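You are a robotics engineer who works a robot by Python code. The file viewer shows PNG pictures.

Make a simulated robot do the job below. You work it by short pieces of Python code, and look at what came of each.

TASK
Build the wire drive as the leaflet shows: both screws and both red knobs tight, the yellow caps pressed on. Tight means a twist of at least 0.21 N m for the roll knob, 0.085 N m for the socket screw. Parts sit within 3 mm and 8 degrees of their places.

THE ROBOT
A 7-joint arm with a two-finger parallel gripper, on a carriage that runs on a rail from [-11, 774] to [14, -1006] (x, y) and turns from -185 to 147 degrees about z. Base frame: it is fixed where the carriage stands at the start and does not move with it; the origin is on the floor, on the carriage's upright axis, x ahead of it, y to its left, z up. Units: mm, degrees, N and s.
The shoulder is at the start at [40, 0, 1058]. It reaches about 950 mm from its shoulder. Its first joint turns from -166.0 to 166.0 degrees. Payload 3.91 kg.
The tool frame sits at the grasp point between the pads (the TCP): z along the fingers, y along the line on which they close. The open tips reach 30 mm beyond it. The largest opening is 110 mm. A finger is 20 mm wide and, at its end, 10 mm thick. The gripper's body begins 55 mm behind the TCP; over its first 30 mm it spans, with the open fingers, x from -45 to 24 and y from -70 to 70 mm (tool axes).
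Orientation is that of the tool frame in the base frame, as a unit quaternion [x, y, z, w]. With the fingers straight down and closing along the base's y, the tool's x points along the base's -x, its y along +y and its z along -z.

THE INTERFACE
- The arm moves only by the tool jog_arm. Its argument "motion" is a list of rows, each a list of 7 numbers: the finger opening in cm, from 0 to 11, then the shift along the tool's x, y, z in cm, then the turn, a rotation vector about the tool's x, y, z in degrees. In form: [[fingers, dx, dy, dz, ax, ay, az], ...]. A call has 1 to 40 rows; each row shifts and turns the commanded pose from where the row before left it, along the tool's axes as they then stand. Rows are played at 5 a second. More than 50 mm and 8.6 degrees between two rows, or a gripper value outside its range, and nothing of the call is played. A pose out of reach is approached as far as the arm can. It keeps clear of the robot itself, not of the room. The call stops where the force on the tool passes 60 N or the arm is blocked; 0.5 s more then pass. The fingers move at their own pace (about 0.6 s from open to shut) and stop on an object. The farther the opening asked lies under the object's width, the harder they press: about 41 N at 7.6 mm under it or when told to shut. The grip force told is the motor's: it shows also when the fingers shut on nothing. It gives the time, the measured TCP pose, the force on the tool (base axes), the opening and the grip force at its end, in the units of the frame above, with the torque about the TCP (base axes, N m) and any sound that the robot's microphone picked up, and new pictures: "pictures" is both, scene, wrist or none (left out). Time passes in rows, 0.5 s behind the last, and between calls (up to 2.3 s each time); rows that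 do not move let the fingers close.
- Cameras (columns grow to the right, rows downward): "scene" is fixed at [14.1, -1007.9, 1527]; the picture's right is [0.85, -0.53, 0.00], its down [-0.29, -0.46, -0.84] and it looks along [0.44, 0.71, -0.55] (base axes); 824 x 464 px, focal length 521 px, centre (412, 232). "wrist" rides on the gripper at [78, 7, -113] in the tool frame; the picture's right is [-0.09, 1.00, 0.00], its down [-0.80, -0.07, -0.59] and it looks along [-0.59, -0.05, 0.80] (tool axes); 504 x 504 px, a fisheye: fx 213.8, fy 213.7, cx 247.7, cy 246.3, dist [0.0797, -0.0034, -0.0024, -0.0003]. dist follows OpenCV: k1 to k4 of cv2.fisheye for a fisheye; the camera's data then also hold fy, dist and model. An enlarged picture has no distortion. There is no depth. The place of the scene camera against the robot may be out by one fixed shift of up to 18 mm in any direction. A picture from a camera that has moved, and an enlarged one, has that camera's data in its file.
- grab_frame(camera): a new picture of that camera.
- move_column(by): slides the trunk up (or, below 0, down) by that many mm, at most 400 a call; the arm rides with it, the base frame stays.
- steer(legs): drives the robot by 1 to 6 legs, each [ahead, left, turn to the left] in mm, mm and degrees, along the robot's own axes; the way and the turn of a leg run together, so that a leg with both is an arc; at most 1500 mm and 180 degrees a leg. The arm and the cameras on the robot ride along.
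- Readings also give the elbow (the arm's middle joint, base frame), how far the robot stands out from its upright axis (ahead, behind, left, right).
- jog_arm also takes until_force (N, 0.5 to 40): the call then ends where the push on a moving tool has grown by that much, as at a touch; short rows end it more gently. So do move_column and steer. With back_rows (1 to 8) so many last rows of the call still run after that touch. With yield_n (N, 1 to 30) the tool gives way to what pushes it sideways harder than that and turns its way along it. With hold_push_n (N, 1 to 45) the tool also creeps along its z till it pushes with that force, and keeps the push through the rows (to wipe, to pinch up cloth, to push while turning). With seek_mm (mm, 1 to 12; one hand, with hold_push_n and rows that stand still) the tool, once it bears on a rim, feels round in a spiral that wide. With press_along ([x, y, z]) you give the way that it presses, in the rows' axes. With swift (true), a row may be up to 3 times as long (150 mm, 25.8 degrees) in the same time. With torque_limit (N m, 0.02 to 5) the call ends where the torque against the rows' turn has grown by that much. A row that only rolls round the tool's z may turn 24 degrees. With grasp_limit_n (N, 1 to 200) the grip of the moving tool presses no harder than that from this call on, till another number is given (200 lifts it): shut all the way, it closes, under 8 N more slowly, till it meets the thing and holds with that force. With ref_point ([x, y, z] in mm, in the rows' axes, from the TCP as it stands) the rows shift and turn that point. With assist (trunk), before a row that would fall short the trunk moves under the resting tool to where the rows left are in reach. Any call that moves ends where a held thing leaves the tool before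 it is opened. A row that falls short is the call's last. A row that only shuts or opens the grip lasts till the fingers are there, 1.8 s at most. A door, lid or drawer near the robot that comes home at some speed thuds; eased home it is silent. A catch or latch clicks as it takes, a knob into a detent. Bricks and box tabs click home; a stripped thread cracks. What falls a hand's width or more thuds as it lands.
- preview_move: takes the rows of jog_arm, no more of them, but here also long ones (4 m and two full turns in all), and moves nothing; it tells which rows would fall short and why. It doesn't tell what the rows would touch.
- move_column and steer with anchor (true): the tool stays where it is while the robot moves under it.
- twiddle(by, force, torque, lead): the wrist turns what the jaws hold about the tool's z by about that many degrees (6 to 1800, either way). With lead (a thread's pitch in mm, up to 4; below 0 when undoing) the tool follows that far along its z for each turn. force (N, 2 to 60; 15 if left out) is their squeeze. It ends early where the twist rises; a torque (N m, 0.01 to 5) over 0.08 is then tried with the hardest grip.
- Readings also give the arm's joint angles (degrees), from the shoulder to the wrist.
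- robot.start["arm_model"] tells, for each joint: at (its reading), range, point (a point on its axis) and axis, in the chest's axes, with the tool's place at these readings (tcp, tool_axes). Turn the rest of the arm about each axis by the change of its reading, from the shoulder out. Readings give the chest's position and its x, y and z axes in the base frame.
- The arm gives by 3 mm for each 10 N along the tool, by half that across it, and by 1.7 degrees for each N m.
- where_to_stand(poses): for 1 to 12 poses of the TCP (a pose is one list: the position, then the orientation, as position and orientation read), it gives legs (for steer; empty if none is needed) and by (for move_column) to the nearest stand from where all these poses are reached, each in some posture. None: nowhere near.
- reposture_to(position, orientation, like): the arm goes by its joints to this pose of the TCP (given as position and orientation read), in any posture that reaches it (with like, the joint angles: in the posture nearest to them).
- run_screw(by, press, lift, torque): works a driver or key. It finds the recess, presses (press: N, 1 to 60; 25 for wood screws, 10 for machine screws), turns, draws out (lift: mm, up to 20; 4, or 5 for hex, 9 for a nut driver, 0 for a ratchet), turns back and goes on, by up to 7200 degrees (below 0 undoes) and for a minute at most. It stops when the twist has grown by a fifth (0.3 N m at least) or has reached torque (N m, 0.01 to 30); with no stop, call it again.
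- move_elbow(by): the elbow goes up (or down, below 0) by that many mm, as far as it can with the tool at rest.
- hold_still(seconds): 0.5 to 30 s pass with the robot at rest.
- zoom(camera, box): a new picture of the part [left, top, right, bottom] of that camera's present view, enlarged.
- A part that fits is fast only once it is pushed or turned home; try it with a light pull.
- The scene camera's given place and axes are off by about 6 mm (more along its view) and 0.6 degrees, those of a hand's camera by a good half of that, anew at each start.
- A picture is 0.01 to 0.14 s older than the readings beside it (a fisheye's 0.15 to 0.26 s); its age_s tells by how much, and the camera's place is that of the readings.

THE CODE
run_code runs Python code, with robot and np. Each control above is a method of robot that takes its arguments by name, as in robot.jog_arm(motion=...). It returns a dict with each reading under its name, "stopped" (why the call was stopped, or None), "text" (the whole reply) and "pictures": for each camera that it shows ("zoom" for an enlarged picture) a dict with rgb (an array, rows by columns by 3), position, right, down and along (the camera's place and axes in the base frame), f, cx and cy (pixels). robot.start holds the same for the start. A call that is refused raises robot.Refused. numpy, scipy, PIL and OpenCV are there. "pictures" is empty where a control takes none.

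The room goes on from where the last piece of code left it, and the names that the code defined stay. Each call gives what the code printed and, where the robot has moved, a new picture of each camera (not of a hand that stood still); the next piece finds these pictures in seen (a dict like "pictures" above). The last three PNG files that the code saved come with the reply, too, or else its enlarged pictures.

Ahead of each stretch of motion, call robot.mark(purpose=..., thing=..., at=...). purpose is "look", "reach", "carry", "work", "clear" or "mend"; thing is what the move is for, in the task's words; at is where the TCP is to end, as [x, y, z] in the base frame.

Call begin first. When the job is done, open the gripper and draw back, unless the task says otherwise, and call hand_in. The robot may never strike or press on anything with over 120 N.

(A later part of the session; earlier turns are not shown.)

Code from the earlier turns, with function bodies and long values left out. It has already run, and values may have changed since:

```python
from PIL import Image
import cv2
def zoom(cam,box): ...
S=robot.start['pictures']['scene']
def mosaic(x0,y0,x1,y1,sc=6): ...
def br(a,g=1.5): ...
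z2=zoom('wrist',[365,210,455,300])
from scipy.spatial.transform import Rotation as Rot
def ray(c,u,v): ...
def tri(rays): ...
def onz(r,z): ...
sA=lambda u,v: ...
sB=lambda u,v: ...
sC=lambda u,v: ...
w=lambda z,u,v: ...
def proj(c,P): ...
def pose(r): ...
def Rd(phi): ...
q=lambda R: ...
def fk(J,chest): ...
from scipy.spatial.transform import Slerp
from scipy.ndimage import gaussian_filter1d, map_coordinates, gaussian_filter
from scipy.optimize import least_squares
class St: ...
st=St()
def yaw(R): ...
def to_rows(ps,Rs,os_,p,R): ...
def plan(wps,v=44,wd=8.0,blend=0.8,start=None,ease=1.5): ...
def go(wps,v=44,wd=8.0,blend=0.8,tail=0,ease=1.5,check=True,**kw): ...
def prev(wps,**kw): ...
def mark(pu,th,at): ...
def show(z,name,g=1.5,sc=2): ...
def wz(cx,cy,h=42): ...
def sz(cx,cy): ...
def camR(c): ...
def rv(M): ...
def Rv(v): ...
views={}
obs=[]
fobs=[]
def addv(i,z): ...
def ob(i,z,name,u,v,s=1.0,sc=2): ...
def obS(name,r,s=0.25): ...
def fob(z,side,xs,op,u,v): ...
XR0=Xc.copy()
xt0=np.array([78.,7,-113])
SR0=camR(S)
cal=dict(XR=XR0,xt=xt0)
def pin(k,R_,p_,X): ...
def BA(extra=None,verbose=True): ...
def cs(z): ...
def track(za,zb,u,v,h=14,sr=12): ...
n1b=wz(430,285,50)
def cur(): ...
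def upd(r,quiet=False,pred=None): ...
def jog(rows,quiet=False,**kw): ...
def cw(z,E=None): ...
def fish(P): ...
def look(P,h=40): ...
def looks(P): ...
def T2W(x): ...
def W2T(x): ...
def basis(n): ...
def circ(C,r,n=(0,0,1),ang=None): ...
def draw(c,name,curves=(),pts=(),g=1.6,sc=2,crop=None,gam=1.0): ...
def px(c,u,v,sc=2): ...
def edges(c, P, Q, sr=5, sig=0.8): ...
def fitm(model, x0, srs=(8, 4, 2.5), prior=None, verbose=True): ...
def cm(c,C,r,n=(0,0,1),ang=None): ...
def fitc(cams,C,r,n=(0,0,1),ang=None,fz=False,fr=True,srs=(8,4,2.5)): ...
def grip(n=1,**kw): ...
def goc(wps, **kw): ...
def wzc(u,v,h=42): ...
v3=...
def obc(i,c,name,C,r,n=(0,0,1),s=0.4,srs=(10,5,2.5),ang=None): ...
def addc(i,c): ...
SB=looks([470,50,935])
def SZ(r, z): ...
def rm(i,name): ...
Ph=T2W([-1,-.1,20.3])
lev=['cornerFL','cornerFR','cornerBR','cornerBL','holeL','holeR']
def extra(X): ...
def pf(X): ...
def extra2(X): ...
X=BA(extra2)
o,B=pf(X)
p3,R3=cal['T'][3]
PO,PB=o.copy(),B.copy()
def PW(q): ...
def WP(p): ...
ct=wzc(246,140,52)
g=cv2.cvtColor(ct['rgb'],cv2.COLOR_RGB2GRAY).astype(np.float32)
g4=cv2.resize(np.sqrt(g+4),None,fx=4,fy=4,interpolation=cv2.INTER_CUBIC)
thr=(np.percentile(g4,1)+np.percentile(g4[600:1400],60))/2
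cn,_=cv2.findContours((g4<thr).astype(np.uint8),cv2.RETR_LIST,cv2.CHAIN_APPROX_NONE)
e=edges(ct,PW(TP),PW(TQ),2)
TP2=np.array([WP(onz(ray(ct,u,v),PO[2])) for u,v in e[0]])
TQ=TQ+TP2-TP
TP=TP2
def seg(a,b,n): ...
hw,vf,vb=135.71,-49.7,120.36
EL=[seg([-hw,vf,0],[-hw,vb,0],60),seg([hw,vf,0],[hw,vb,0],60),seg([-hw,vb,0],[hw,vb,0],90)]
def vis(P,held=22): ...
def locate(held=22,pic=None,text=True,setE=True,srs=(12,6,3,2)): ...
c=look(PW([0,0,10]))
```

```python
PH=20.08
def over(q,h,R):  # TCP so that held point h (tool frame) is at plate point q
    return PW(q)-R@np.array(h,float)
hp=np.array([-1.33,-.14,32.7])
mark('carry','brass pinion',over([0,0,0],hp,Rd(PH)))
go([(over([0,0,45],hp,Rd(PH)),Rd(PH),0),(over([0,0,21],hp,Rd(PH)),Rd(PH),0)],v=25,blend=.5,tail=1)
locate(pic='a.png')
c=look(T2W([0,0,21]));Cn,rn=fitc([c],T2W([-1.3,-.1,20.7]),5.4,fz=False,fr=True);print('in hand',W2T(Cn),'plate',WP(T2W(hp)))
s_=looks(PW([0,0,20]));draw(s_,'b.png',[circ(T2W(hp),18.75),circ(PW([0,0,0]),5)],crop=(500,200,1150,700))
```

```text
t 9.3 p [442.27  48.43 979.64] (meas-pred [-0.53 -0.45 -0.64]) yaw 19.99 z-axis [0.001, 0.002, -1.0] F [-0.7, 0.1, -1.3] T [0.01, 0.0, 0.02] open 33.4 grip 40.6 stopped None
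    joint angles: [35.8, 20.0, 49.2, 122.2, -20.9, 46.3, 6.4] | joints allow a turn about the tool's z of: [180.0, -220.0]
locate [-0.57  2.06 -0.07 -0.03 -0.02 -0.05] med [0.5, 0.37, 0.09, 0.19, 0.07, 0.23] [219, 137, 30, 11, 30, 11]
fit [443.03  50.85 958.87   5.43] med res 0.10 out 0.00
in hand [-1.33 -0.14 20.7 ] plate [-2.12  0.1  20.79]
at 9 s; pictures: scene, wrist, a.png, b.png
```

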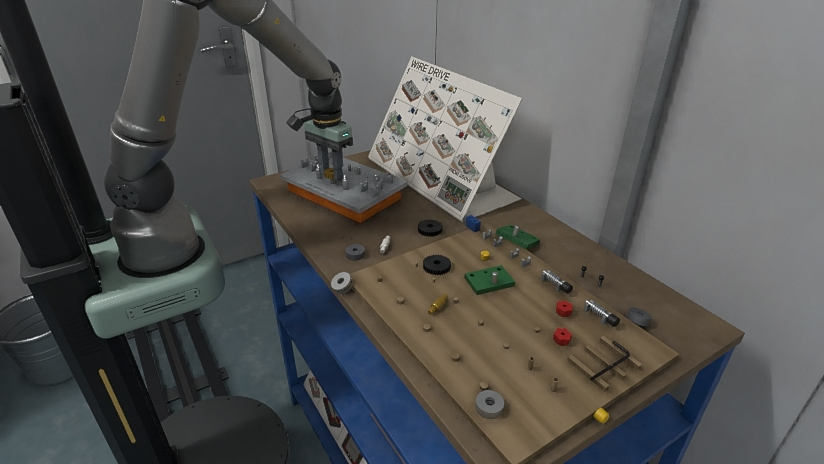

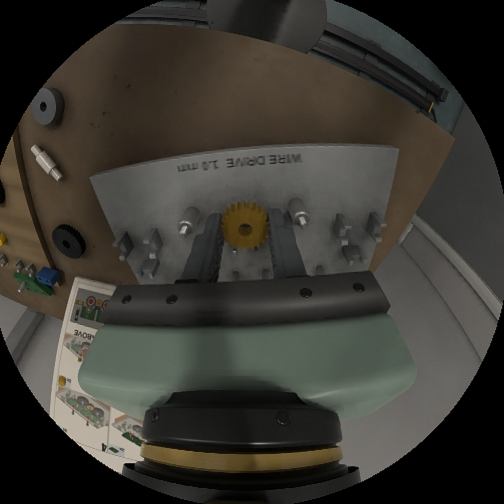

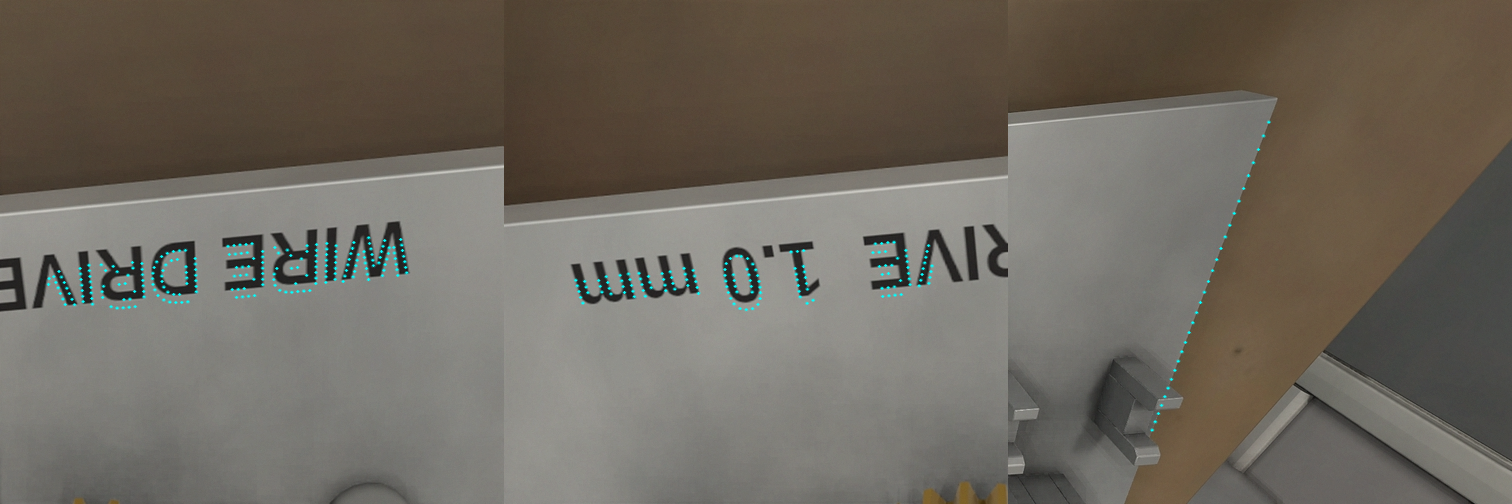

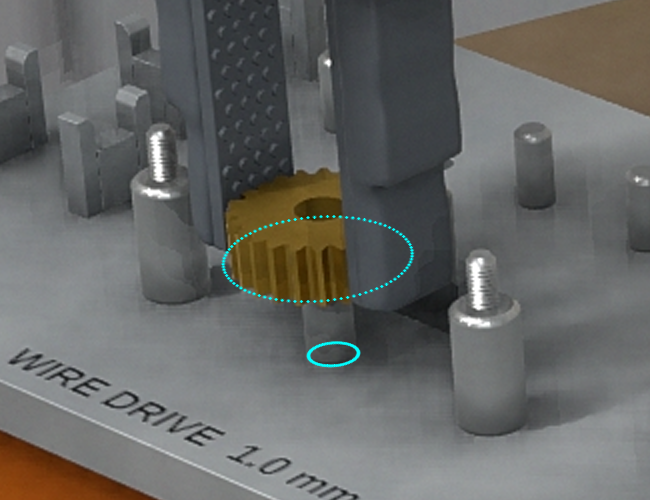

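```python
def ortho(c,u0,u1,v0,v1,z=0,res=5):
    U,V=np.meshgrid(np.arange(u0,u1,1/res),np.arange(v0,v1,1/res));P=PW(np.stack([U.ravel(),V.ravel(),np.full(U.size,z)],1));m=proj(c,P).astype(np.float32).reshape(U.shape+(2,))
    return cv2.remap(c['rgb'],m[...,0],m[...,1],cv2.INTER_CUBIC)
def gray(a): return cv2.cvtColor(a,cv2.COLOR_RGB2GRAY).astype(np.float32)
TT=[(u0,u0+24,gray(ortho(ct,u0,u0+24,-47,-35))) for u0 in(-50,-26,-2,25)]
def coarse(cams):
    res=[]
    for u0,u1,T in TT:
        for c in cams:
            m=cv2.matchTemplate(gray(ortho(c,u0-5,u1+5,-52,-30)),T,cv2.TM_CCOEFF_NORMED);j,i=np.unravel_index(m.argmax(),m.shape)
            res.append((m.max(),(i-25)/5,(j-25)/5))
    res=np.array(res);ok=res[:,0]>max(.75,res[:,0].max()-.1)
    return (-PB@np.r_[np.median(res[ok,1:],0),0] if ok.any() else np.zeros(3)),res[:,0].max()
LOG=[]
def locate(held=22,pic=None,text=True,setE=True):
    cams=[]
    groups=[(TP[TP[:,0]<0],TQ[TP[:,0]<0]),(TP[TP[:,0]>=0],TQ[TP[:,0]>=0])] if text else []
    for P,Q in EL:
        h=len(P)//2;groups+=[(P[:h],Q[:h]),(P[h:],Q[h:])]
    for gi,(P,Q) in enumerate(groups):
        Pw,Qw=PW(P),PW(Q);m=vis(Pw,held)
        F=np.array([fish(a) for a in Pw]);m&=np.hypot(F[:,0]-248,F[:,1]-246)<205
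        if m.sum()<8: continue
        F=F[m];ce=(F.min(0)+F.max(0))/2;h=max(36,(F.max(0)-F.min(0)).max()/2+10)
        try: c=wzc(ce[0],ce[1],h)
        except robot.Refused: continue
        edges(c,Pw[:2],Qw[:2]);cams.append((c,Pw[m],Qw[m],text and gi<2,gi))
    p,R=cur()
    def mod(x):
        E=(p+x[:3],Rv(x[3:])@R);out=[]
        for c,P,Q,tx,gi in cams:
            d=cw(c['raw'],E);d['sm']=c['sm'];out.append((d,P,Q))
        return out
    x=np.zeros(6);sc=0
    if any(c[3] for c in cams): x[:3],sc=coarse([c[0] for c in cams if c[3]])
    pri=np.array([1.5,1.5,1.,.07,.07,.07])/2
    for sr in (3,3,2,2):
        Es=[edges(d,P,Q,sr if c[3] else sr*3) for (d,P,Q),c in zip(mod(x),cams)]
        def f(x): return np.concatenate([((proj(d,P)-e[0])*e[1]).sum(1)*(e[2]>.15*np.percentile(e[2],75)) for (d,P,Q),e in zip(mod(x),Es)]+[x/pri])
        s=least_squares(f,x,loss='cauchy',f_scale=.7);x=s.x
    print('locate',x,'ncc %.2f'%sc,'med',[(c[4],round(float(np.median(np.abs(((proj(d,P)-e[0])*e[1]).sum(1)))),2)) for (d,P,Q),e,c in zip(mod(x),Es,cams)])
    if pic: Image.fromarray(np.hstack([draw(d,None,[P],sc=1) for d,P,Q in mod(x)][:3])).save(pic)
    E=(p+x[:3],Rv(x[3:])@R);LOG.append((st.hist[-1],E))
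    if setE: st.E=E;st.var=.03
    return x
st.E=(st.hist[-1][1],st.hist[-1][2]);print(st.E[0])
locate(pic='a.png');print(cur()[0],WP(T2W(hp)))
upd(robot.hold_still(seconds=0.5));locate();print(cur()[0],WP(T2W(hp)))
```

```text
[441.85  48.07 979.13]
locate [ 0.76  2.79  0.34 -0.02 -0.12  0.01] ncc 0.99 med [(0, 0.11), (1, 0.17), (2, 0.4), (3, 0.26), (4, 0.13), (5, 0.22)]
[442.61  50.86 979.47] [-2.14  1.14 20.7 ]
t 9.8 p [441.79  48.12 979.08] (meas-pred None) yaw 19.99 z-axis [0.001, 0.002, -1.0] F [0.2, 1.0, 0.0] T [-0.01, -0.03, 0.06] open 33.4 grip 40.6 stopped None
    mean force: [-0.34, -0.21, -0.87] | joint angles: [35.8, 20.0, 49.2, 122.2, -20.9, 46.3, 6.4]
locate [ 0.91  2.76 -0.12 -0.05 -0.07 -0.01] ncc 0.99 med [(0, 0.1), (1, 0.13), (2, 0.34), (3, 0.29), (4, 0.07), (5, 0.21)]
[442.71  50.88 978.96] [-2.12  1.2  20.2 ]
at 10 s; pictures: scene, wrist, a.png
```

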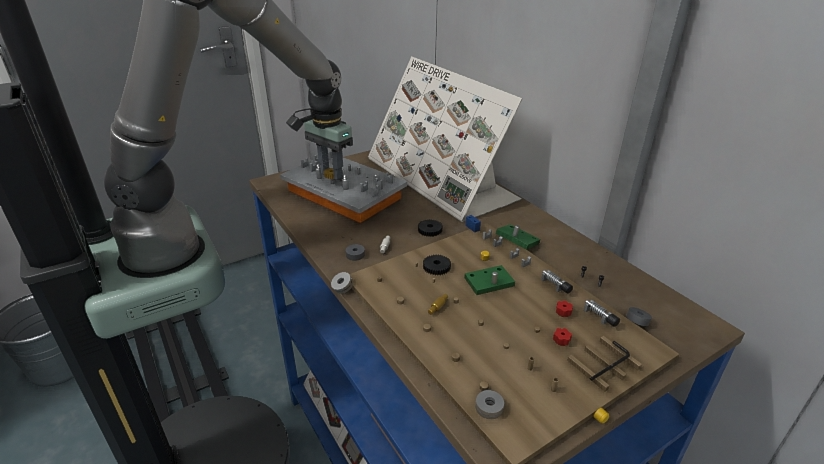

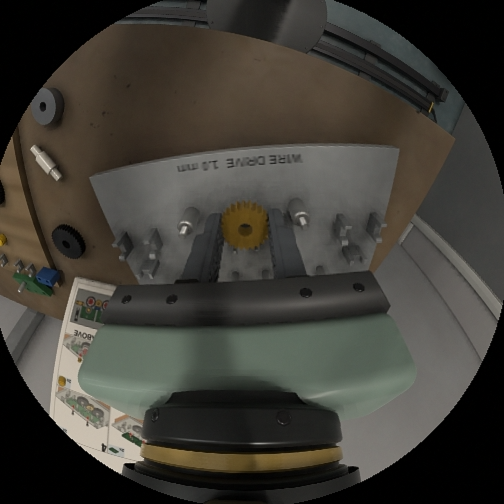

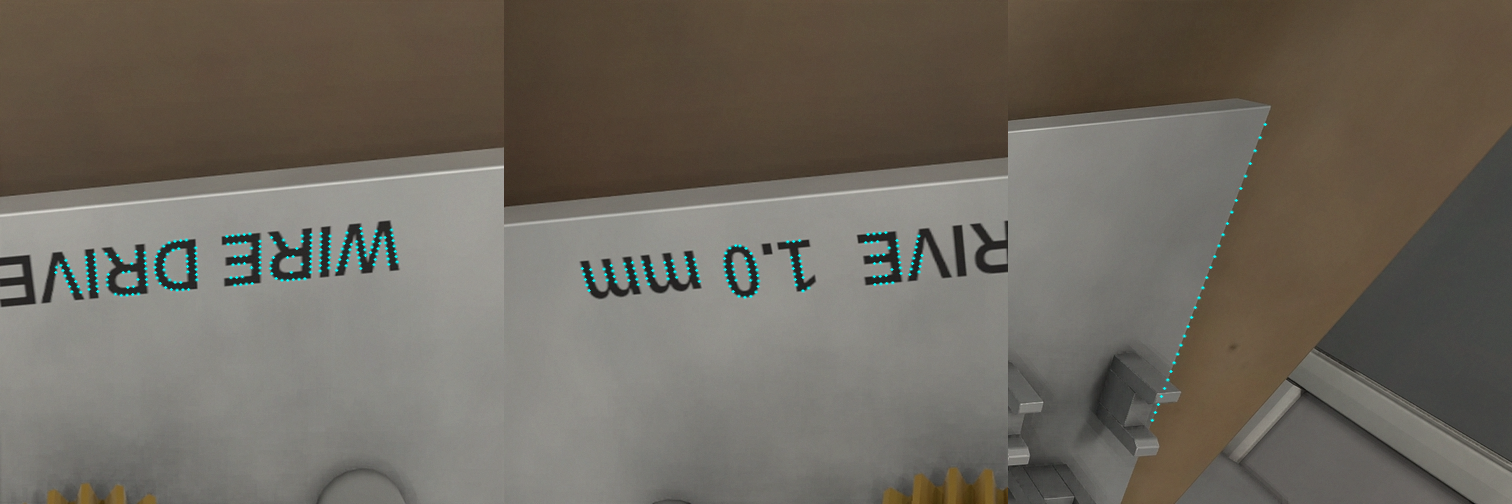

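```python
for h in st.hist:
    a,b,_=fk(h[3],np.array(h[4]));print(h[0],'meas',h[1],'fk-meas',a-h[1],'pred-meas',None if h[5] is None else h[5]-h[1],rv(b@h[2].T))
print(cal['T'][3][0],cal['T'][2][0])
s_=looks(PW([0,0,20]));draw(s_,'b.png',[circ(T2W(hp),18.75),circ(T2W(hp-[0,0,12]),5.37),circ(PW([0,0,0]),5),circ(PW([45.3,0,0]),7),circ(PW([-45.3,0,0]),7)],sc=4,crop=(1150,650,2200,1400))
c=wzc(246,215,64);draw(c,'a.png',[circ(PW([s*45.3,0,z]),r) for s in(1,-1) for z,r in((0,7),(27,7),(36,2.3))])
```

```text
5.3 meas [ 403.23 -279.54  923.06] fk-meas [ 0.73  0.38 -1.02] pred-meas [ 0.43 -0.11 -0.06] [0.02 0.19 0.11]
7.9 meas [ 454.9    51.8  1030.52] fk-meas [ 0.74 -0.03 -0.56] pred-meas [-0.3  -1.7  -0.52] [-0.05  0.08  0.01]
9.3 meas [441.85  48.07 979.13] fk-meas [1.13 0.12 0.29] pred-meas [0.53 0.45 0.64] [-0.07  0.01 -0.  ]
9.8 meas [441.79  48.12 979.08] fk-meas [1.09 0.07 0.34] pred-meas None [-0.07  0.01 -0.  ]
[ 454.8   50.8 1030.1] [ 403.25 -279.09  923.07]
at 10 s; pictures: b.png, a.png
```

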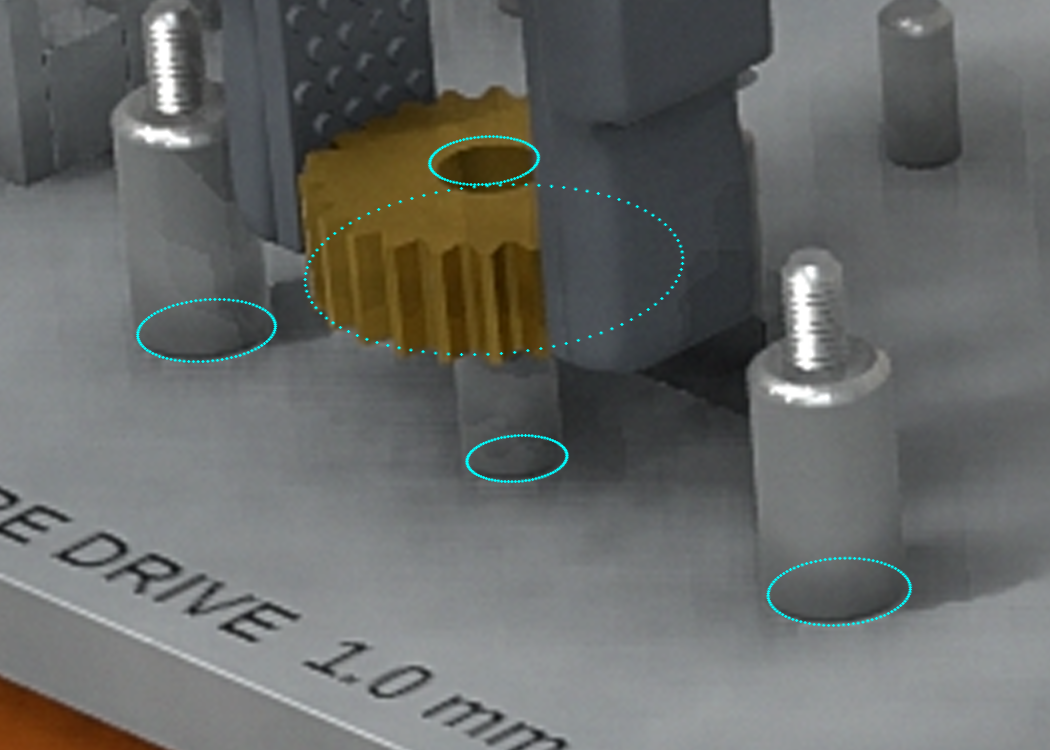

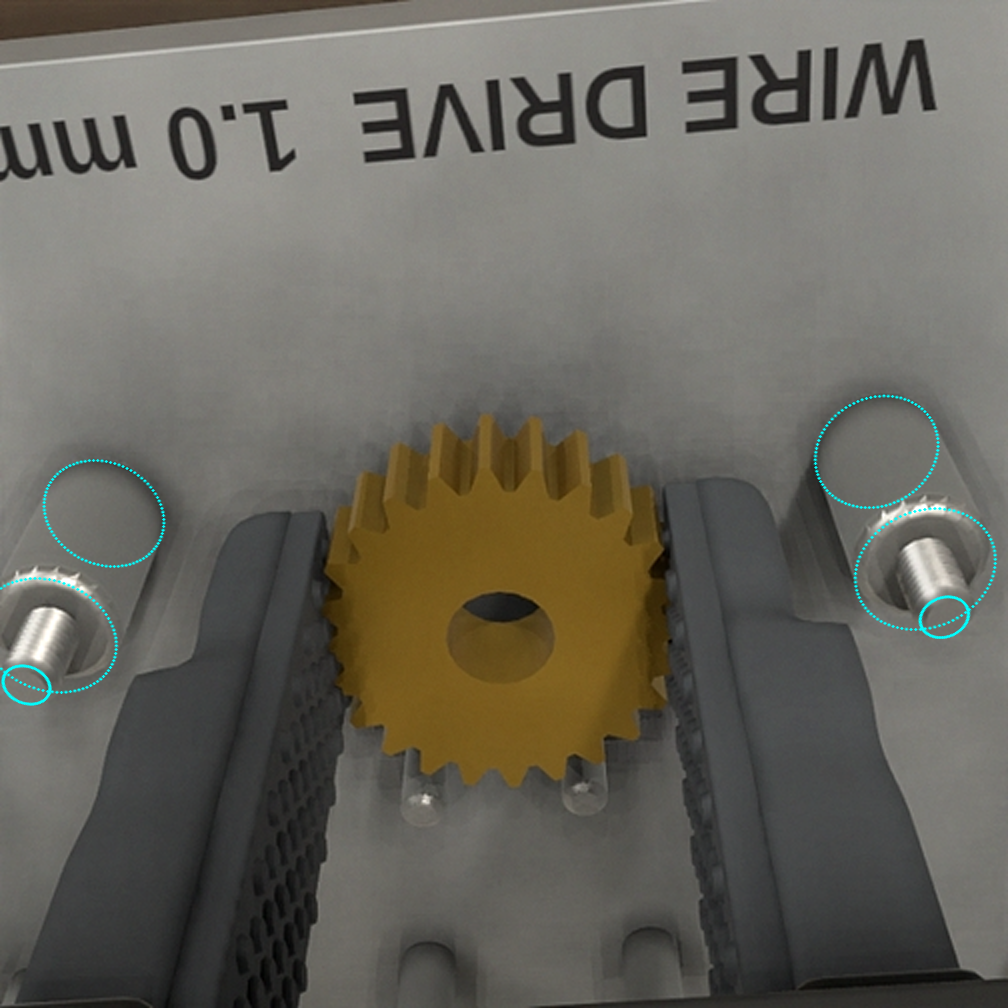

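```python
import inspect
v4=dict(mid=c,t=wzc(240,162,66),FL=wzc(390,155,30),FR=wzc(100,180,30),g1=wzc(68,241,30),pr=wzc(48,108,34))
addc(4,v4['mid']);views[4]['tp']=(st.hist[-1][1],st.hist[-1][2])
obc(4,v4['g1'],'gear1',X['gear1'],7.4);obc(4,v4['pr'],'proll1',X['proll1'],19.7)
txt={'t1':[-48,-40,0],'t2':[-16,-40,0],'t3':[16,-40,0],'t4':[47,-40,0]}
for n,q_ in txt.items():
    for i,cc in((3,ct),(4,v4['t'])):
        u,v=proj(cc,PW(q_))[0];obs.append((i,(cc['f'],cc['cx'],cc['cy']),n,u,v,.3))
# lettering in the scene picture and in view 1
def obtext(i,cc,s):
    for k,(u0,u1,T) in enumerate(TT):
        Tb=gaussian_filter(T,2)
        m=cv2.matchTemplate(gray(ortho(cc,u0-5,u1+5,-52,-30)),Tb,cv2.TM_CCOEFF_NORMED);j,ii=np.unravel_index(m.argmax(),m.shape)
        dx=.5*(m[j,ii-1]-m[j,ii+1])/(m[j,ii-1]-2*m[j,ii]+m[j,ii+1]);dy=.5*(m[j-1,ii]-m[j+1,ii])/(m[j-1,ii]-2*m[j,ii]+m[j+1,ii])
        q_=np.array([(u0+u1)/2+(ii+dx-25)/5,-41+(j+dy-25)/5,0]);u,v=proj(cc,PW(q_))[0];print(i,k,round(m.max(),2),q_)
        if m.max()>.7: obs.append((i,(cc['f'],cc['cx'],cc['cy']),'p%d'%k,u,v,s))
obs[:]=[o for o in obs if o[2] not in txt]
obtext(3,ct,.3);obtext(4,v4['t'],.3);obtext('S',cs(SB),.3);obtext(1,cw(n1b,cal['T'][1]),.5);obtext(0,cw(z2,cal['T'][0]),.5)
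draw(v4['FL'],'a.png');draw(v4['FR'],'b.png');draw(v4['mid'],'c.png',crop=(0,400,1008,1008))
```

```text
gear1 4 [ 572.23 -183.85  889.95    7.37]
proll1 4 [ 386.07 -184.84  890.71   19.8 ]
3 0 0.94 [-38. -41.   0.]
3 1 0.94 [-14. -41.   0.]
3 2 0.94 [ 10. -41.   0.]
3 3 0.94 [ 37.01 -41.     0.  ]
4 0 0.93 [-37.99 -41.04   0.  ]
4 1 0.93 [-13.99 -41.03   0.  ]
4 2 0.93 [ 10.01 -41.02   0.  ]
4 3 0.93 [ 36.99 -41.     0.  ]
S 0 0.94 [-38.84 -40.4    0.  ]
S 1 0.94 [-14.86 -40.43   0.  ]
S 2 0.93 [  9.11 -40.42   0.  ]
S 3 0.94 [ 36.04 -40.44   0.  ]
1 0 0.83 [-38.33 -41.27   0.  ]
1 1 0.93 [-14.4  -41.27   0.  ]
1 2 0.94 [  9.63 -41.26   0.  ]
1 3 0.95 [ 36.61 -41.22   0.  ]
0 0 0.85 [-37.34 -41.54   0.  ]
0 1 0.82 [-13.49 -41.54   0.  ]
0 2 0.9 [ 10.54 -41.49   0.  ]
0 3 0.81 [ 37.13 -41.41   0.  ]
at 10 s; pictures: a.png, b.png, c.png
```

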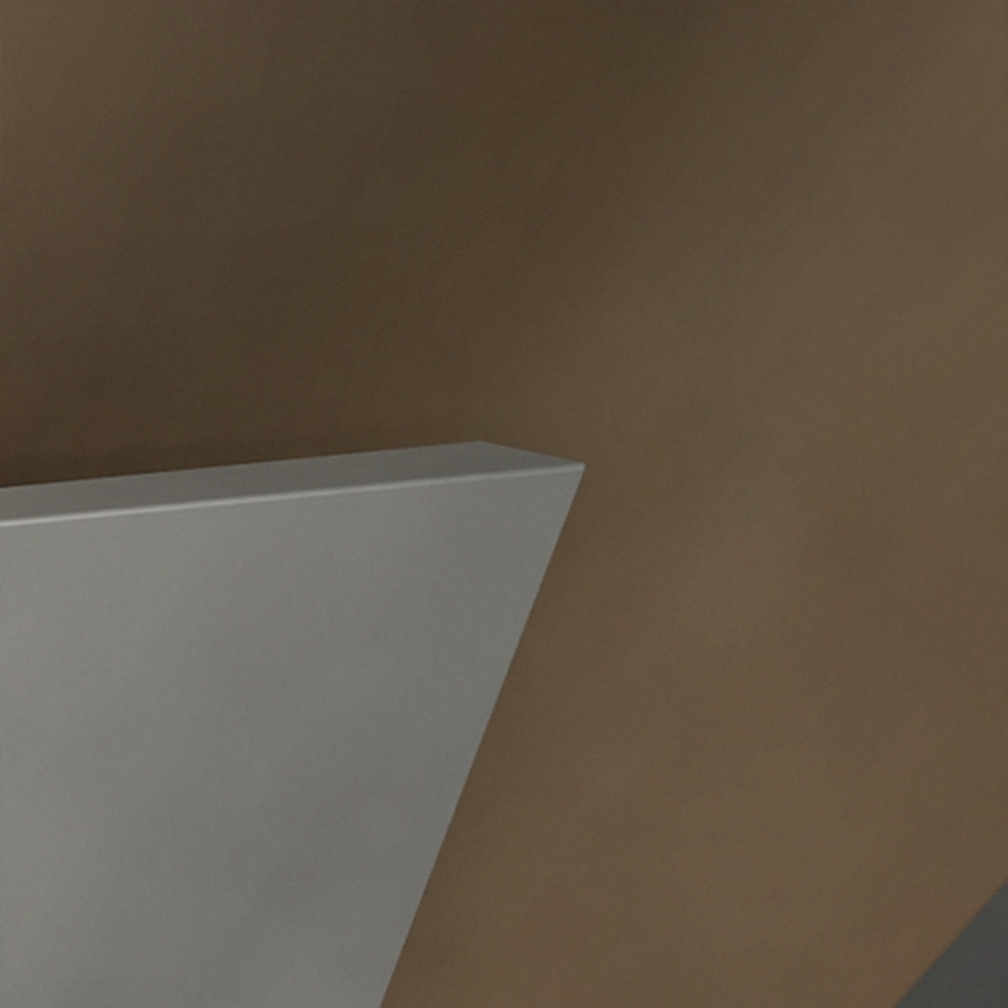

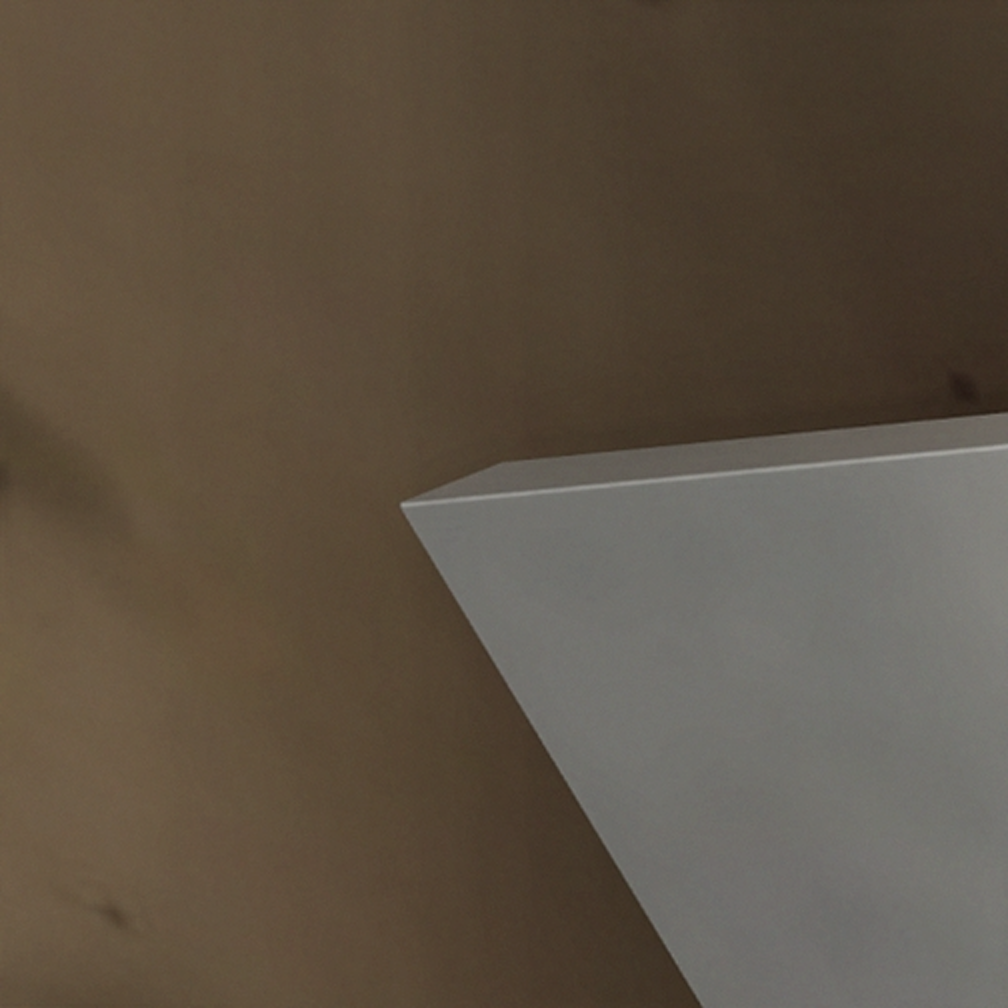

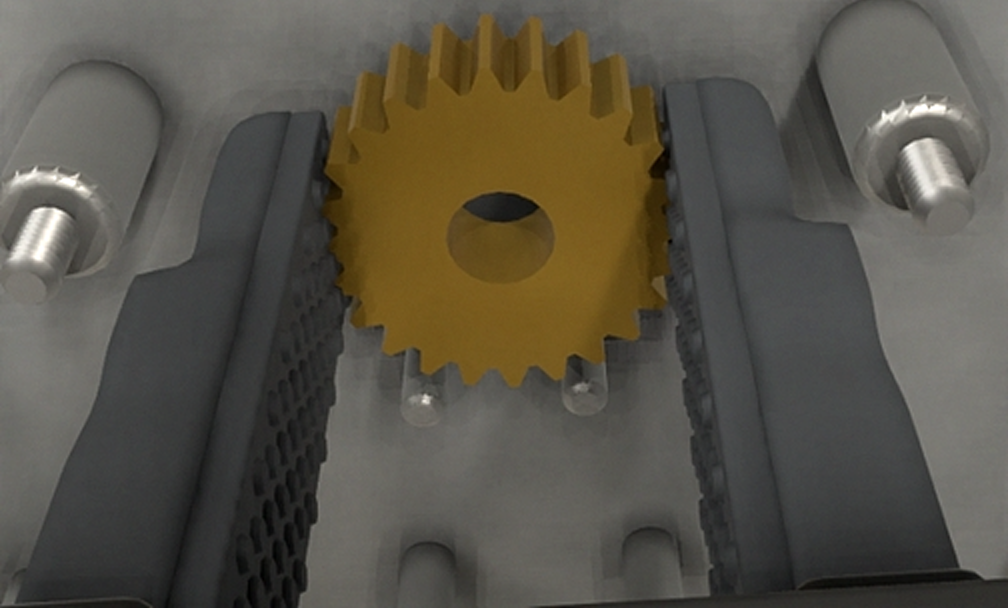

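```python
ob(4,v4['FL'],'cornerFL',585,465);ob(4,v4['FR'],'cornerFR',401,504)
ob(4,v4['mid'],'studR',26,684);ob(4,v4['mid'],'studL',947,615)
def front(c,C,half=65):
    d=c['position']-C;a=np.degrees(np.arctan2(d[1],d[0]));return a+np.arange(-half,half+1,3.)
def obfoot(i,c,name,C,r,srs=(5,3,2),s=.5):
    ang=front(c,C,80);x=fitm(lambda x:[cm(c,x[:3],x[3],(0,0,1),ang)],np.r_[C,r],srs,prior=[50,50,1e-3,1e-3],verbose=False);print(name,i,WP(x[:3]))
    u,v=proj(c,x[:3])[0];rm(i,name);obs.append((i,(c['f'],c['cx'],c['cy']),name,u,v,s))
for i,cc in((3,cw(v3['mid']['raw'],cal['T'][3])),(4,v4['mid']),('S',cs(SB))):
    off=np.array([-.85,.6,0]) if i=='S' else 0
    for n,q_,r in(('footL',[-45.3,0,0],7),('footR',[45.3,0,0],7),('footP',[0,0,0],5)):
        if not(i==4 and n=='footP'): obfoot(i,cc,n,PW(np.array(q_)+off),r)
obs[:]=[(o[:5]+(2.5,) if (o[0]=='S' and o[2][:4] in('corn','stud','pinP')) else o) for o in obs]
rm('S','held');rm(3,'held')
obc(4,look(T2W([0,0,21])),'held4',T2W(hp-[0,0,12]),5.4);obc('S',s_,'held4',T2W(hp-[0,0,12.0])+[0,0,-.8],5.37,ang=np.arange(20,300,4),srs=(3,2),s=.7)
loose={3:6}
def BA(extra=None,verbose=True):
    names=sorted({o[2] for o in obs});ids=list(views)
    X0=[]
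    for n in names:
        rs=[]
        for i,k,nn,u,v,s in obs:
            if nn==n:
                Rr,pp=(cal['SR'],cal['sp']) if i=='S' else (views[i]['tp'][1]@cal['XR'],views[i]['tp'][0]+views[i]['tp'][1]@cal['xt'])
                d=Rr@[(u-k[1])/k[0],(v-k[2])/k[0],1];rs.append((pp,d/np.linalg.norm(d)))
        X0.append(tri(rs)[0] if len(rs)>1 else onz(rs[0],926))
    nv=len(ids)
    def un(x):
        XR=XR0@Rv(x[0:3]);xt=xt0+x[3:6];SR=SR0@Rv(x[6:9]);sp=S['position']+x[9:12]
        T={i:(views[i]['tp'][0]+x[18+6*j:21+6*j],Rv(x[21+6*j:24+6*j])@views[i]['tp'][1]) for j,i in enumerate(ids)}
        return XR,xt,SR,sp,T,dict(zip(names,x[18+6*nv:].reshape(-1,3)))
    def f(x,parts=False):
        XR,xt,SR,sp,T,X=un(x);ro=[];Cm={i:(T[i][1]@XR,T[i][0]+T[i][1]@xt) for i in ids};Cm['S']=(SR,sp)
        for i,k,n,u,v,s in obs: ro.append((pin(k,*Cm[i],X[n])-[u,v])/s)
        rf=[(pin(k,XR,xt,np.array([xs*(10+x[12]),sd*(op/2+x[13]),30+x[14]]))-[u,v])/2 for k,sd,xs,op,u,v in fobs]
        if parts: return ro,rf
        r=ro+rf+[x[0:3]/.4,x[3:6]/3,x[6:9]/.6,x[9:12]/12,x[12:15]/[.7,.5,.7],x[15:18]/.4]
        for j,i in enumerate(ids):
            l=loose.get(i,1)
            r+=[x[18+6*j:21+6*j]/.5/l,x[21+6*j:24+6*j]/.08/l,(T[i][0]+T[i][1]@(xt0+x[15:18])-views[i]['cp'])/.8/l,rv(T[i][1]@XR0@views[i]['cR'].T)/.1/l]
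        if extra: r+=extra(X)
        return np.concatenate([np.atleast_1d(a) for a in r])
    s=least_squares(f,np.r_[np.zeros(18+6*nv),np.ravel(X0)],loss='soft_l1',f_scale=2)
    XR,xt,SR,sp,T,X=un(s.x);cal.update(XR=XR,xt=xt,SR=SR,sp=sp,T=T,X=X,xn=xt0+s.x[15:18])
    if verbose:
        sd=np.sqrt(np.diag(np.linalg.pinv(s.jac.T@s.jac)))
        print('he',s.x[:6],'+-',sd[:6],'scene',s.x[6:12],'fing',s.x[12:15],s.x[15:18],'cost',s.cost)
        for j,i in enumerate(ids): print(' view',i,s.x[18+6*j:24+6*j],'cam res',T[i][0]+T[i][1]@cal['xn']-views[i]['cp'])
        ro,rf=f(s.x,True);print(' big:',[(o[0],o[2],np.round(e,1).tolist()) for o,e in zip(obs,ro) if np.abs(e).max()>2])
    return X
lev=['cornerFL','cornerFR','cornerBR','cornerBL','holeL','holeR','p0','p1','p2','p3','footL','footR','footP']
def pf(X):
    u=X['cornerFR']+X['cornerBR']-X['cornerFL']-X['cornerBL'];u[2]=0;u/=np.linalg.norm(u);v=np.array([-u[1],u[0],0]);o=(X['footL']+X['footR']+X['footP'])/3;o[2]=X['holeL'][2]
    return o,np.stack([u,v,[0,0,1]],1)
def extra2(X):
    o,B=pf(X);Q={n:B.T@(X[n]-o) for n in lev+['studL','studR','pinP']};r=extra(X)
    for a,b in(('cornerFL','cornerFR'),('cornerBL','cornerBR'),('holeL','holeR'),('footL','footR')): r.append(np.array([Q[a][0]+Q[b][0],Q[a][1]-Q[b][1]])/.15)
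    r+=[(Q['cornerFL'][0]-Q['cornerBL'][0])/.1,(Q['studL']-Q['footL'])[:2]/.15,(Q['studR']-Q['footR'])[:2]/.15,Q['pinP'][:2]/.15,(Q['holeR'][0]-Q['footR'][0])/.15]
    return r
X=BA(extra2);o,B=pf(X);print(o,np.degrees(np.arctan2(B[1,1],B[0,1])))
for n in lev+['studL','studR','pinP']: print(n,B.T@(X[n]-o))
print(X['pinion'],X['gear1'],X['proll1'])
p4,R4=cal['T'][4];print(R4.T@(X['held4']-p4),B.T@(X['held4']-o))
```

```text
footL 3 [-45.37  -0.11  -0.  ]
footR 3 [45.23  0.02  0.  ]
footP 3 [-0.03 -0.04  0.  ]
footL 4 [-45.36  -0.26  -0.  ]
footR 4 [45.14 -0.14  0.  ]
footL S [-45.71  -0.03  -0.  ]
footR S [44.85 -0.08  0.  ]
footP S [-0.51 -0.01 -0.  ]
held4 4 [444.05  51.24 958.27   5.43]
held4 S [444.5   50.68 957.47   5.31]
he [-0.21 -0.18 -0.13  4.27  2.4   0.62] +- [0.08 0.06 0.07 0.53 0.21 1.06] scene [  0.22  -0.12  -0.51   4.49   2.05 -15.72] fing [-0.38  0.17 -0.08] [ 0.17 -0.27 -0.27] cost 116.4558366767894
 view 0 [-0.37 -0.17  0.1   0.05  0.07 -0.  ] cam res [-0.13  0.56 -0.69]
 view 1 [ 0.57 -0.22  0.27  0.06 -0.09  0.04] cam res [0.38 0.45 0.42]
 view 3 [-0.48 -3.53 -1.04 -0.11  0.38  0.09] cam res [ 0.16 -3.9  -0.38]
 view 2 [-0.24  0.01 -0.14  0.01 -0.01  0.01] cam res [ 0.46  0.63 -1.33]
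 view 4 [-0.07 -0.05  0.24 -0.07 -0.04 -0.07] cam res [-0.26 -0.17  0.23]
 big: [(3, 'gear1', [11.4, 19.0]), (3, 'proll1', [-0.6, -2.3]), (4, 'gear1', [-10.5, -2.3])]
[441.79  45.92 927.77] 20.20934809446756
cornerFL [-134.57  -49.2     0.01]
cornerFR [134.57 -49.21   0.01]
cornerBR [134.61 119.29   0.01]
cornerBL [-134.6   119.27    0.01]
holeL [-44.91  75.41   0.  ]
holeR [44.96 75.42  0.  ]
p0 [-37.67 -40.54   0.01]
p1 [-13.86 -40.55   0.02]
p2 [  9.95 -40.56   0.02]
p3 [ 36.7  -40.57   0.03]
footL [-44.93  -0.01   0.  ]
footR [44.93  0.01  0.  ]
footP [ 0.   -0.    0.01]
studL [-45.     0.02  35.94]
studR [44.93  0.   35.86]
pinP [ 0.03  0.04 17.46]
[ 405.05 -279.41  901.88] [ 571.02 -187.85  890.8 ] [ 385.04 -187.21  891.95]
[-1.46 -0.14 20.92] [-1.91  2.18 30.63]
at 10 s; pictures: 125_zoom.png
```

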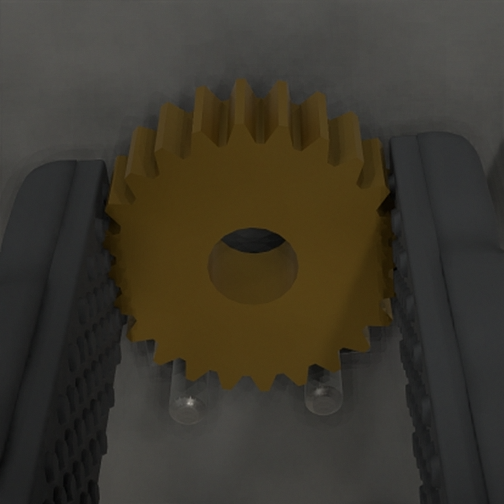

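```python
rm(3,'gear1');rm(4,'gear1')
obs[:]=[o for o in obs if o[2]!='gear1']
X=BA(extra2);o,B=pf(X);print(o,np.degrees(np.arctan2(B[1,1],B[0,1])))
for n in lev+['studL','studR','pinP']: print(n,B.T@(X[n]-o))
p4,R4=cal['T'][4];print(R4.T@(X['held4']-p4),B.T@(X['held4']-o))
# carry the lettering model over to the new frame, through view 3's pixels
uvP=proj(ct,PW(TP));uvQ=proj(ct,PW(TQ))
PO,PB=o.copy(),B.copy();PH=np.degrees(np.arctan2(B[1,1],B[0,1]))
ct=cw(ct['raw'],cal['T'][3])
TP=np.array([WP(onz(ray(ct,*a),PO[2])) for a in uvP]);TQ=np.array([WP(onz(ray(ct,*a),PO[2])) for a in uvQ])
TT=[(u0,u0+24,gray(ortho(ct,u0,u0+24,-47,-35))) for u0 in(-50,-26,-2,25)]
st.E=(p4.copy(),R4.copy())
# edges
cl=[cw(v3['L']['raw'],cal['T'][3]),cw(v3['FL']['raw'],cal['T'][3]),cw(v4['FL']['raw'],cal['T'][4])];cr=[cw(v3['R']['raw'],cal['T'][3]),cw(v3['FR']['raw'],cal['T'][3]),cw(v4['FR']['raw'],cal['T'][4])]
def sm(c,a,b,n=60): P,Q=seg(a,b,n);return (c,PW(P),PW(Q))
for cc in cl: fitm(lambda x:[sm(cc,[x[0],-49,0],[x[0],119,0],200)],[-134.6],(4,2))
for cc in cr: fitm(lambda x:[sm(cc,[x[0],-49,0],[x[0],119,0],200)],[134.6],(4,2))
fitm(lambda x:[sm(cl[0],[-134,x[0],0],[-70,x[0],0])],[119.3],(4,2))
```

```text
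he [-0.17 -0.14 -0.12  4.14  2.25  0.62] +- [0.08 0.06 0.07 0.53 0.2  1.06] scene [  0.23  -0.06  -0.54   3.52   2.88 -15.79] fing [-0.39  0.16 -0.08] [ 0.17 -0.28 -0.28] cost 24.998894077336978
 view 0 [-0.26 -0.26  0.1   0.03  0.05 -0.01] cam res [-0.05  0.52 -0.7 ]
 view 1 [ 0.51 -0.28  0.26  0.05 -0.1   0.02] cam res [0.28 0.44 0.42]
 view 3 [-1.05 -3.5  -0.92 -0.14  0.01 -0.07] cam res [-1.19 -3.62 -0.73]
 view 2 [-0.4   0.04  0.08  0.02 -0.01 -0.  ] cam res [ 0.3   0.67 -1.1 ]
 view 4 [ 0.02  0.06  0.04 -0.05  0.   -0.02] cam res [-0.07 -0.18  0.09]
 big: []
[441.82  46.02 927.7 ] 20.179946217617207
cornerFL [-134.46  -49.19    0.01]
cornerFR [134.43 -49.21   0.  ]
cornerBR [134.49 119.87   0.01]
cornerBL [-134.49  119.86    0.01]
holeL [-44.9   75.43   0.  ]
holeR [44.93 75.45  0.  ]
p0 [-37.63 -40.53   0.01]
p1 [-13.84 -40.55   0.01]
p2 [  9.95 -40.56   0.02]
p3 [ 36.68 -40.57   0.03]
footL [-44.91  -0.02   0.  ]
footR [44.89 -0.    0.  ]
footP [0.02 0.02 0.01]
studL [-44.98  -0.01  35.86]
studR [44.9  -0.03 35.8 ]
pinP [ 0.04  0.03 17.36]
[-1.37 -0.14 20.78] [-1.91  2.14 30.64]
fit [-134.47] med res 0.02 out 0.00
fit [-134.53] med res 0.00 out 0.00
fit [-134.48] med res 0.00 out 0.00
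fit [134.71] med res 0.09 out 0.00
fit [134.65] med res 0.00 out 0.00
fit [134.61] med res 0.00 out 0.00
fit [120.03] med res 0.06 out 0.00
at 10 s; pictures: none, as the robot has not moved
```

```python
hw,vf,vb=134.56,-49.2,120.0
EL=[seg([-hw,vf,0],[-hw,vb,0],60),seg([hw,vf,0],[hw,vb,0],60),seg([-hw,vb,0],[hw,vb,0],90)]
hp=np.array([-1.37,-.14,32.78])
def lin(tgt,R=None,step=4,o=None,start=None):
    p,R0_=start if start else cur();R=R0_ if R is None else R
    n=max(1,int(np.ceil(max(np.linalg.norm(tgt-p)/step,np.degrees(Rot.from_matrix(R0_.T@R).magnitude())/6))));t=np.arange(1,n+1)/n
    return to_rows([p+(tgt-p)*a for a in t],Slerp([0,1],Rot.from_matrix([R0_,R]))(t).as_matrix(),[st.open if o is None else o]*n,p,R0_)
def insert(q,h,R,z1,force=6,step=3,pause=1):
    z0=WP(T2W(h))[2];a=over([q[0],q[1],z0],h,R);b=over([q[0],q[1],z1],h,R)
    rows=lin(a,R,3)+[[st.open/10,0,0,0,0,0,0]]*pause+lin(b,R,step,start=(a,R))+[[st.open/10,0,0,0,0,0,0]]
    r=jog(rows,until_force=force);print('held at',WP(T2W(h)));return r
mark('carry','brass pinion',over([0,0,0],hp,Rd(PH)))
insert([0,0],hp,Rd(PH),-0.5)
locate();print(WP(T2W(hp)))
c=look(T2W([0,0,21]));draw(c,'a.png',[circ(T2W(hp-[0,0,12]),5.4)])
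```

```text
t 11.9 p [440.58  45.78 959.99] (meas-pred [0.58 0.61 0.06]) yaw 20.06 z-axis [-0.001, 0.001, -1.0] F [0.1, 0.8, 0.0] T [0.01, 0.03, -0.01] open 33.4 grip 40.8 stopped None
    joint angles: [34.2, 21.9, 47.3, 123.4, -23.3, 43.7, 8.1] | joints allow a turn about the tool's z of: [190.0, -220.0]
held at [-0.09  0.11 -0.49]
locate [ 0.08 -0.03  1.74  0.12 -0.39  0.01] ncc 0.98 med [(0, 0.12), (1, 0.11), (2, 0.85), (4, 0.33)]
[-0.02  0.41  1.26]
at 12 s; pictures: scene, wrist, a.png
```

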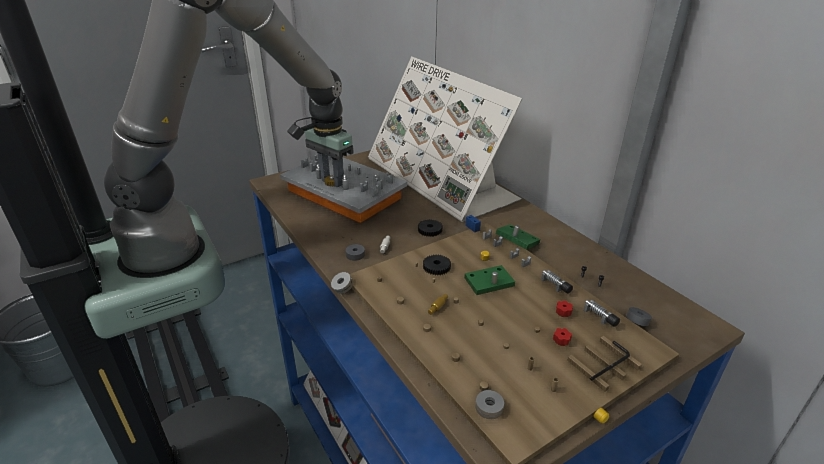

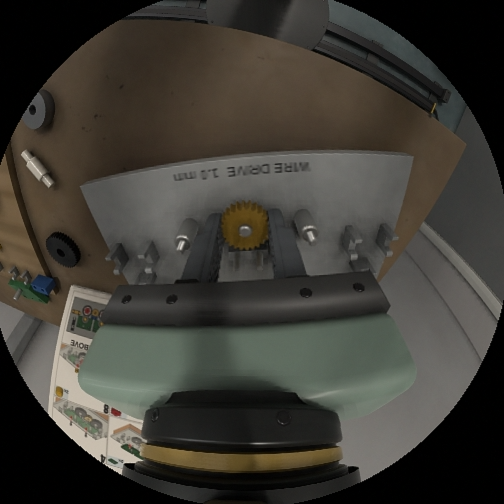

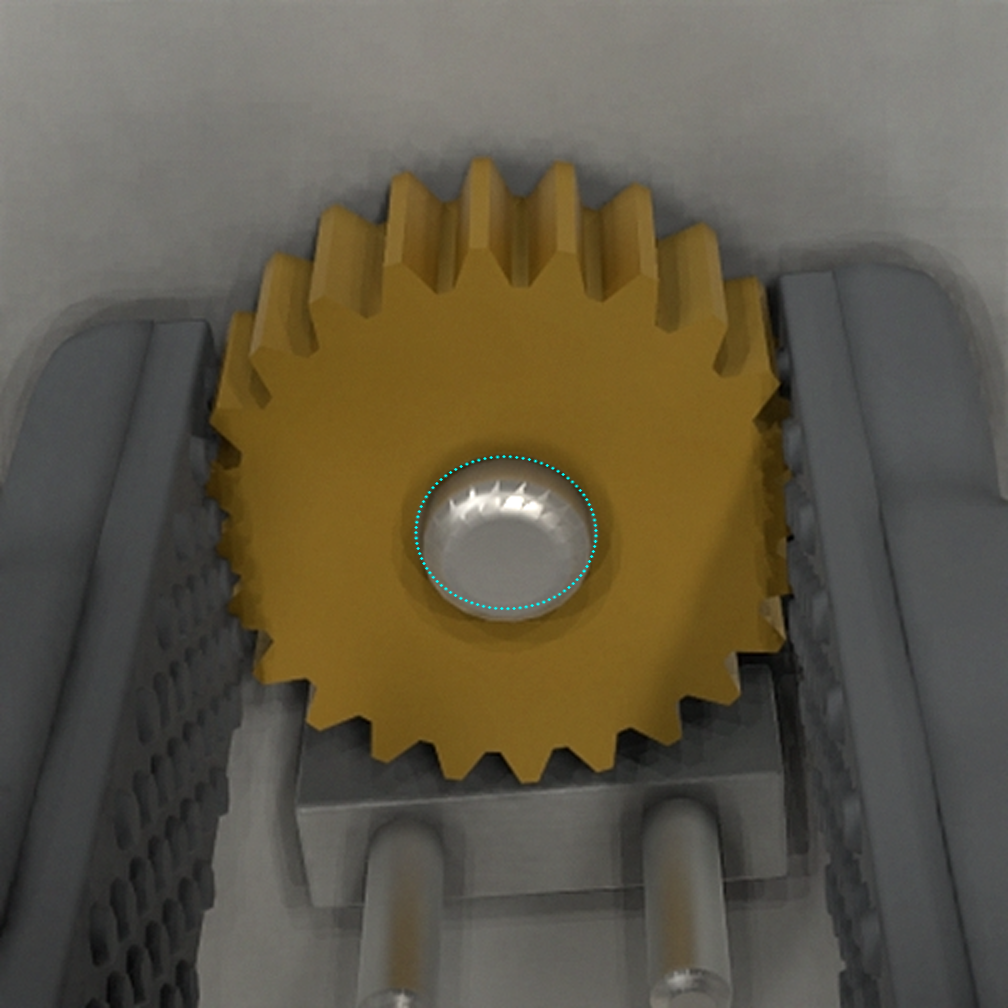

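```python
def settle(quiet=True):
    p=cur()[0].copy();r=upd(robot.hold_still(seconds=0.5),quiet,(p,0.05));print('mean F',r.get('mean force'),'T',r['wrist_torque']);return r
st.E=(st.hist[-1][1],st.hist[-1][2]);st.var=.3
settle();locate();print(WP(T2W(hp)))
SBc=cs(SB)
def both(uvS,c,uv): 
    P,e=tri([px(SBc,*uvS),px(c,*uv)]);return WP(P),e[0]
m4=cw(v4['mid']['raw'],cal['T'][4]);L3=cw(v3['L']['raw'],cal['T'][3]);R3_=cw(v3['R']['raw'],cal['T'][3])
print('bluepinL',both((751,355),m4,(585,803)),'bluepinR',both((814,379),m4,(423,815)))
print('dowelLL',both((711,244),L3,(273,765)))
def box(u0,u1,v0,v1,z0,z1):
    out=[]
    for z in(z0,z1):
        for a,b in(((u0,v0),(u1,v0)),((u1,v0),(u1,v1)),((u1,v1),(u0,v1)),((u0,v1),(u0,v0))): out.append(PW(seg([*a,z],[*b,z],max(4,int(np.hypot(a[0]-b[0],a[1]-b[1])/1.0)))[0]))
    return out
cur_=[circ(PW([u,75.44,z]),4) for u in(-74,-16,16,74) for z in(0,16)]+[circ(PW([u,24,z]),2.5) for u in(-9,9) for z in(12,28)]+box(-15,15,20,28,0,12)
draw(SBc,'a.png',cur_,sc=3,crop=(950,300,2000,900))
c=wzc(246,250,40);draw(c,'b.png',cur_)
```

```text
mean F [-0.12, 0.33, -0.27] T [0.02, 0.03, 0.01]
locate [-0.41 -0.61  0.46  0.15 -0.21 -0.06] ncc 0.99 med [(0, 0.1), (1, 0.12), (2, 0.28), (4, 0.34)]
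[ 0.    0.3  -0.01]
bluepinL (array([-9.01, 24.77, 29.53]), np.float64(0.015806311798396925)) bluepinR (array([ 8.87, 24.71, 29.73]), np.float64(0.025593841201693848))
dowelLL (array([-73.65,  75.41,  16.84]), np.float64(0.12700722435756207))
at 12 s; pictures: scene, wrist, a.png, b.png
```

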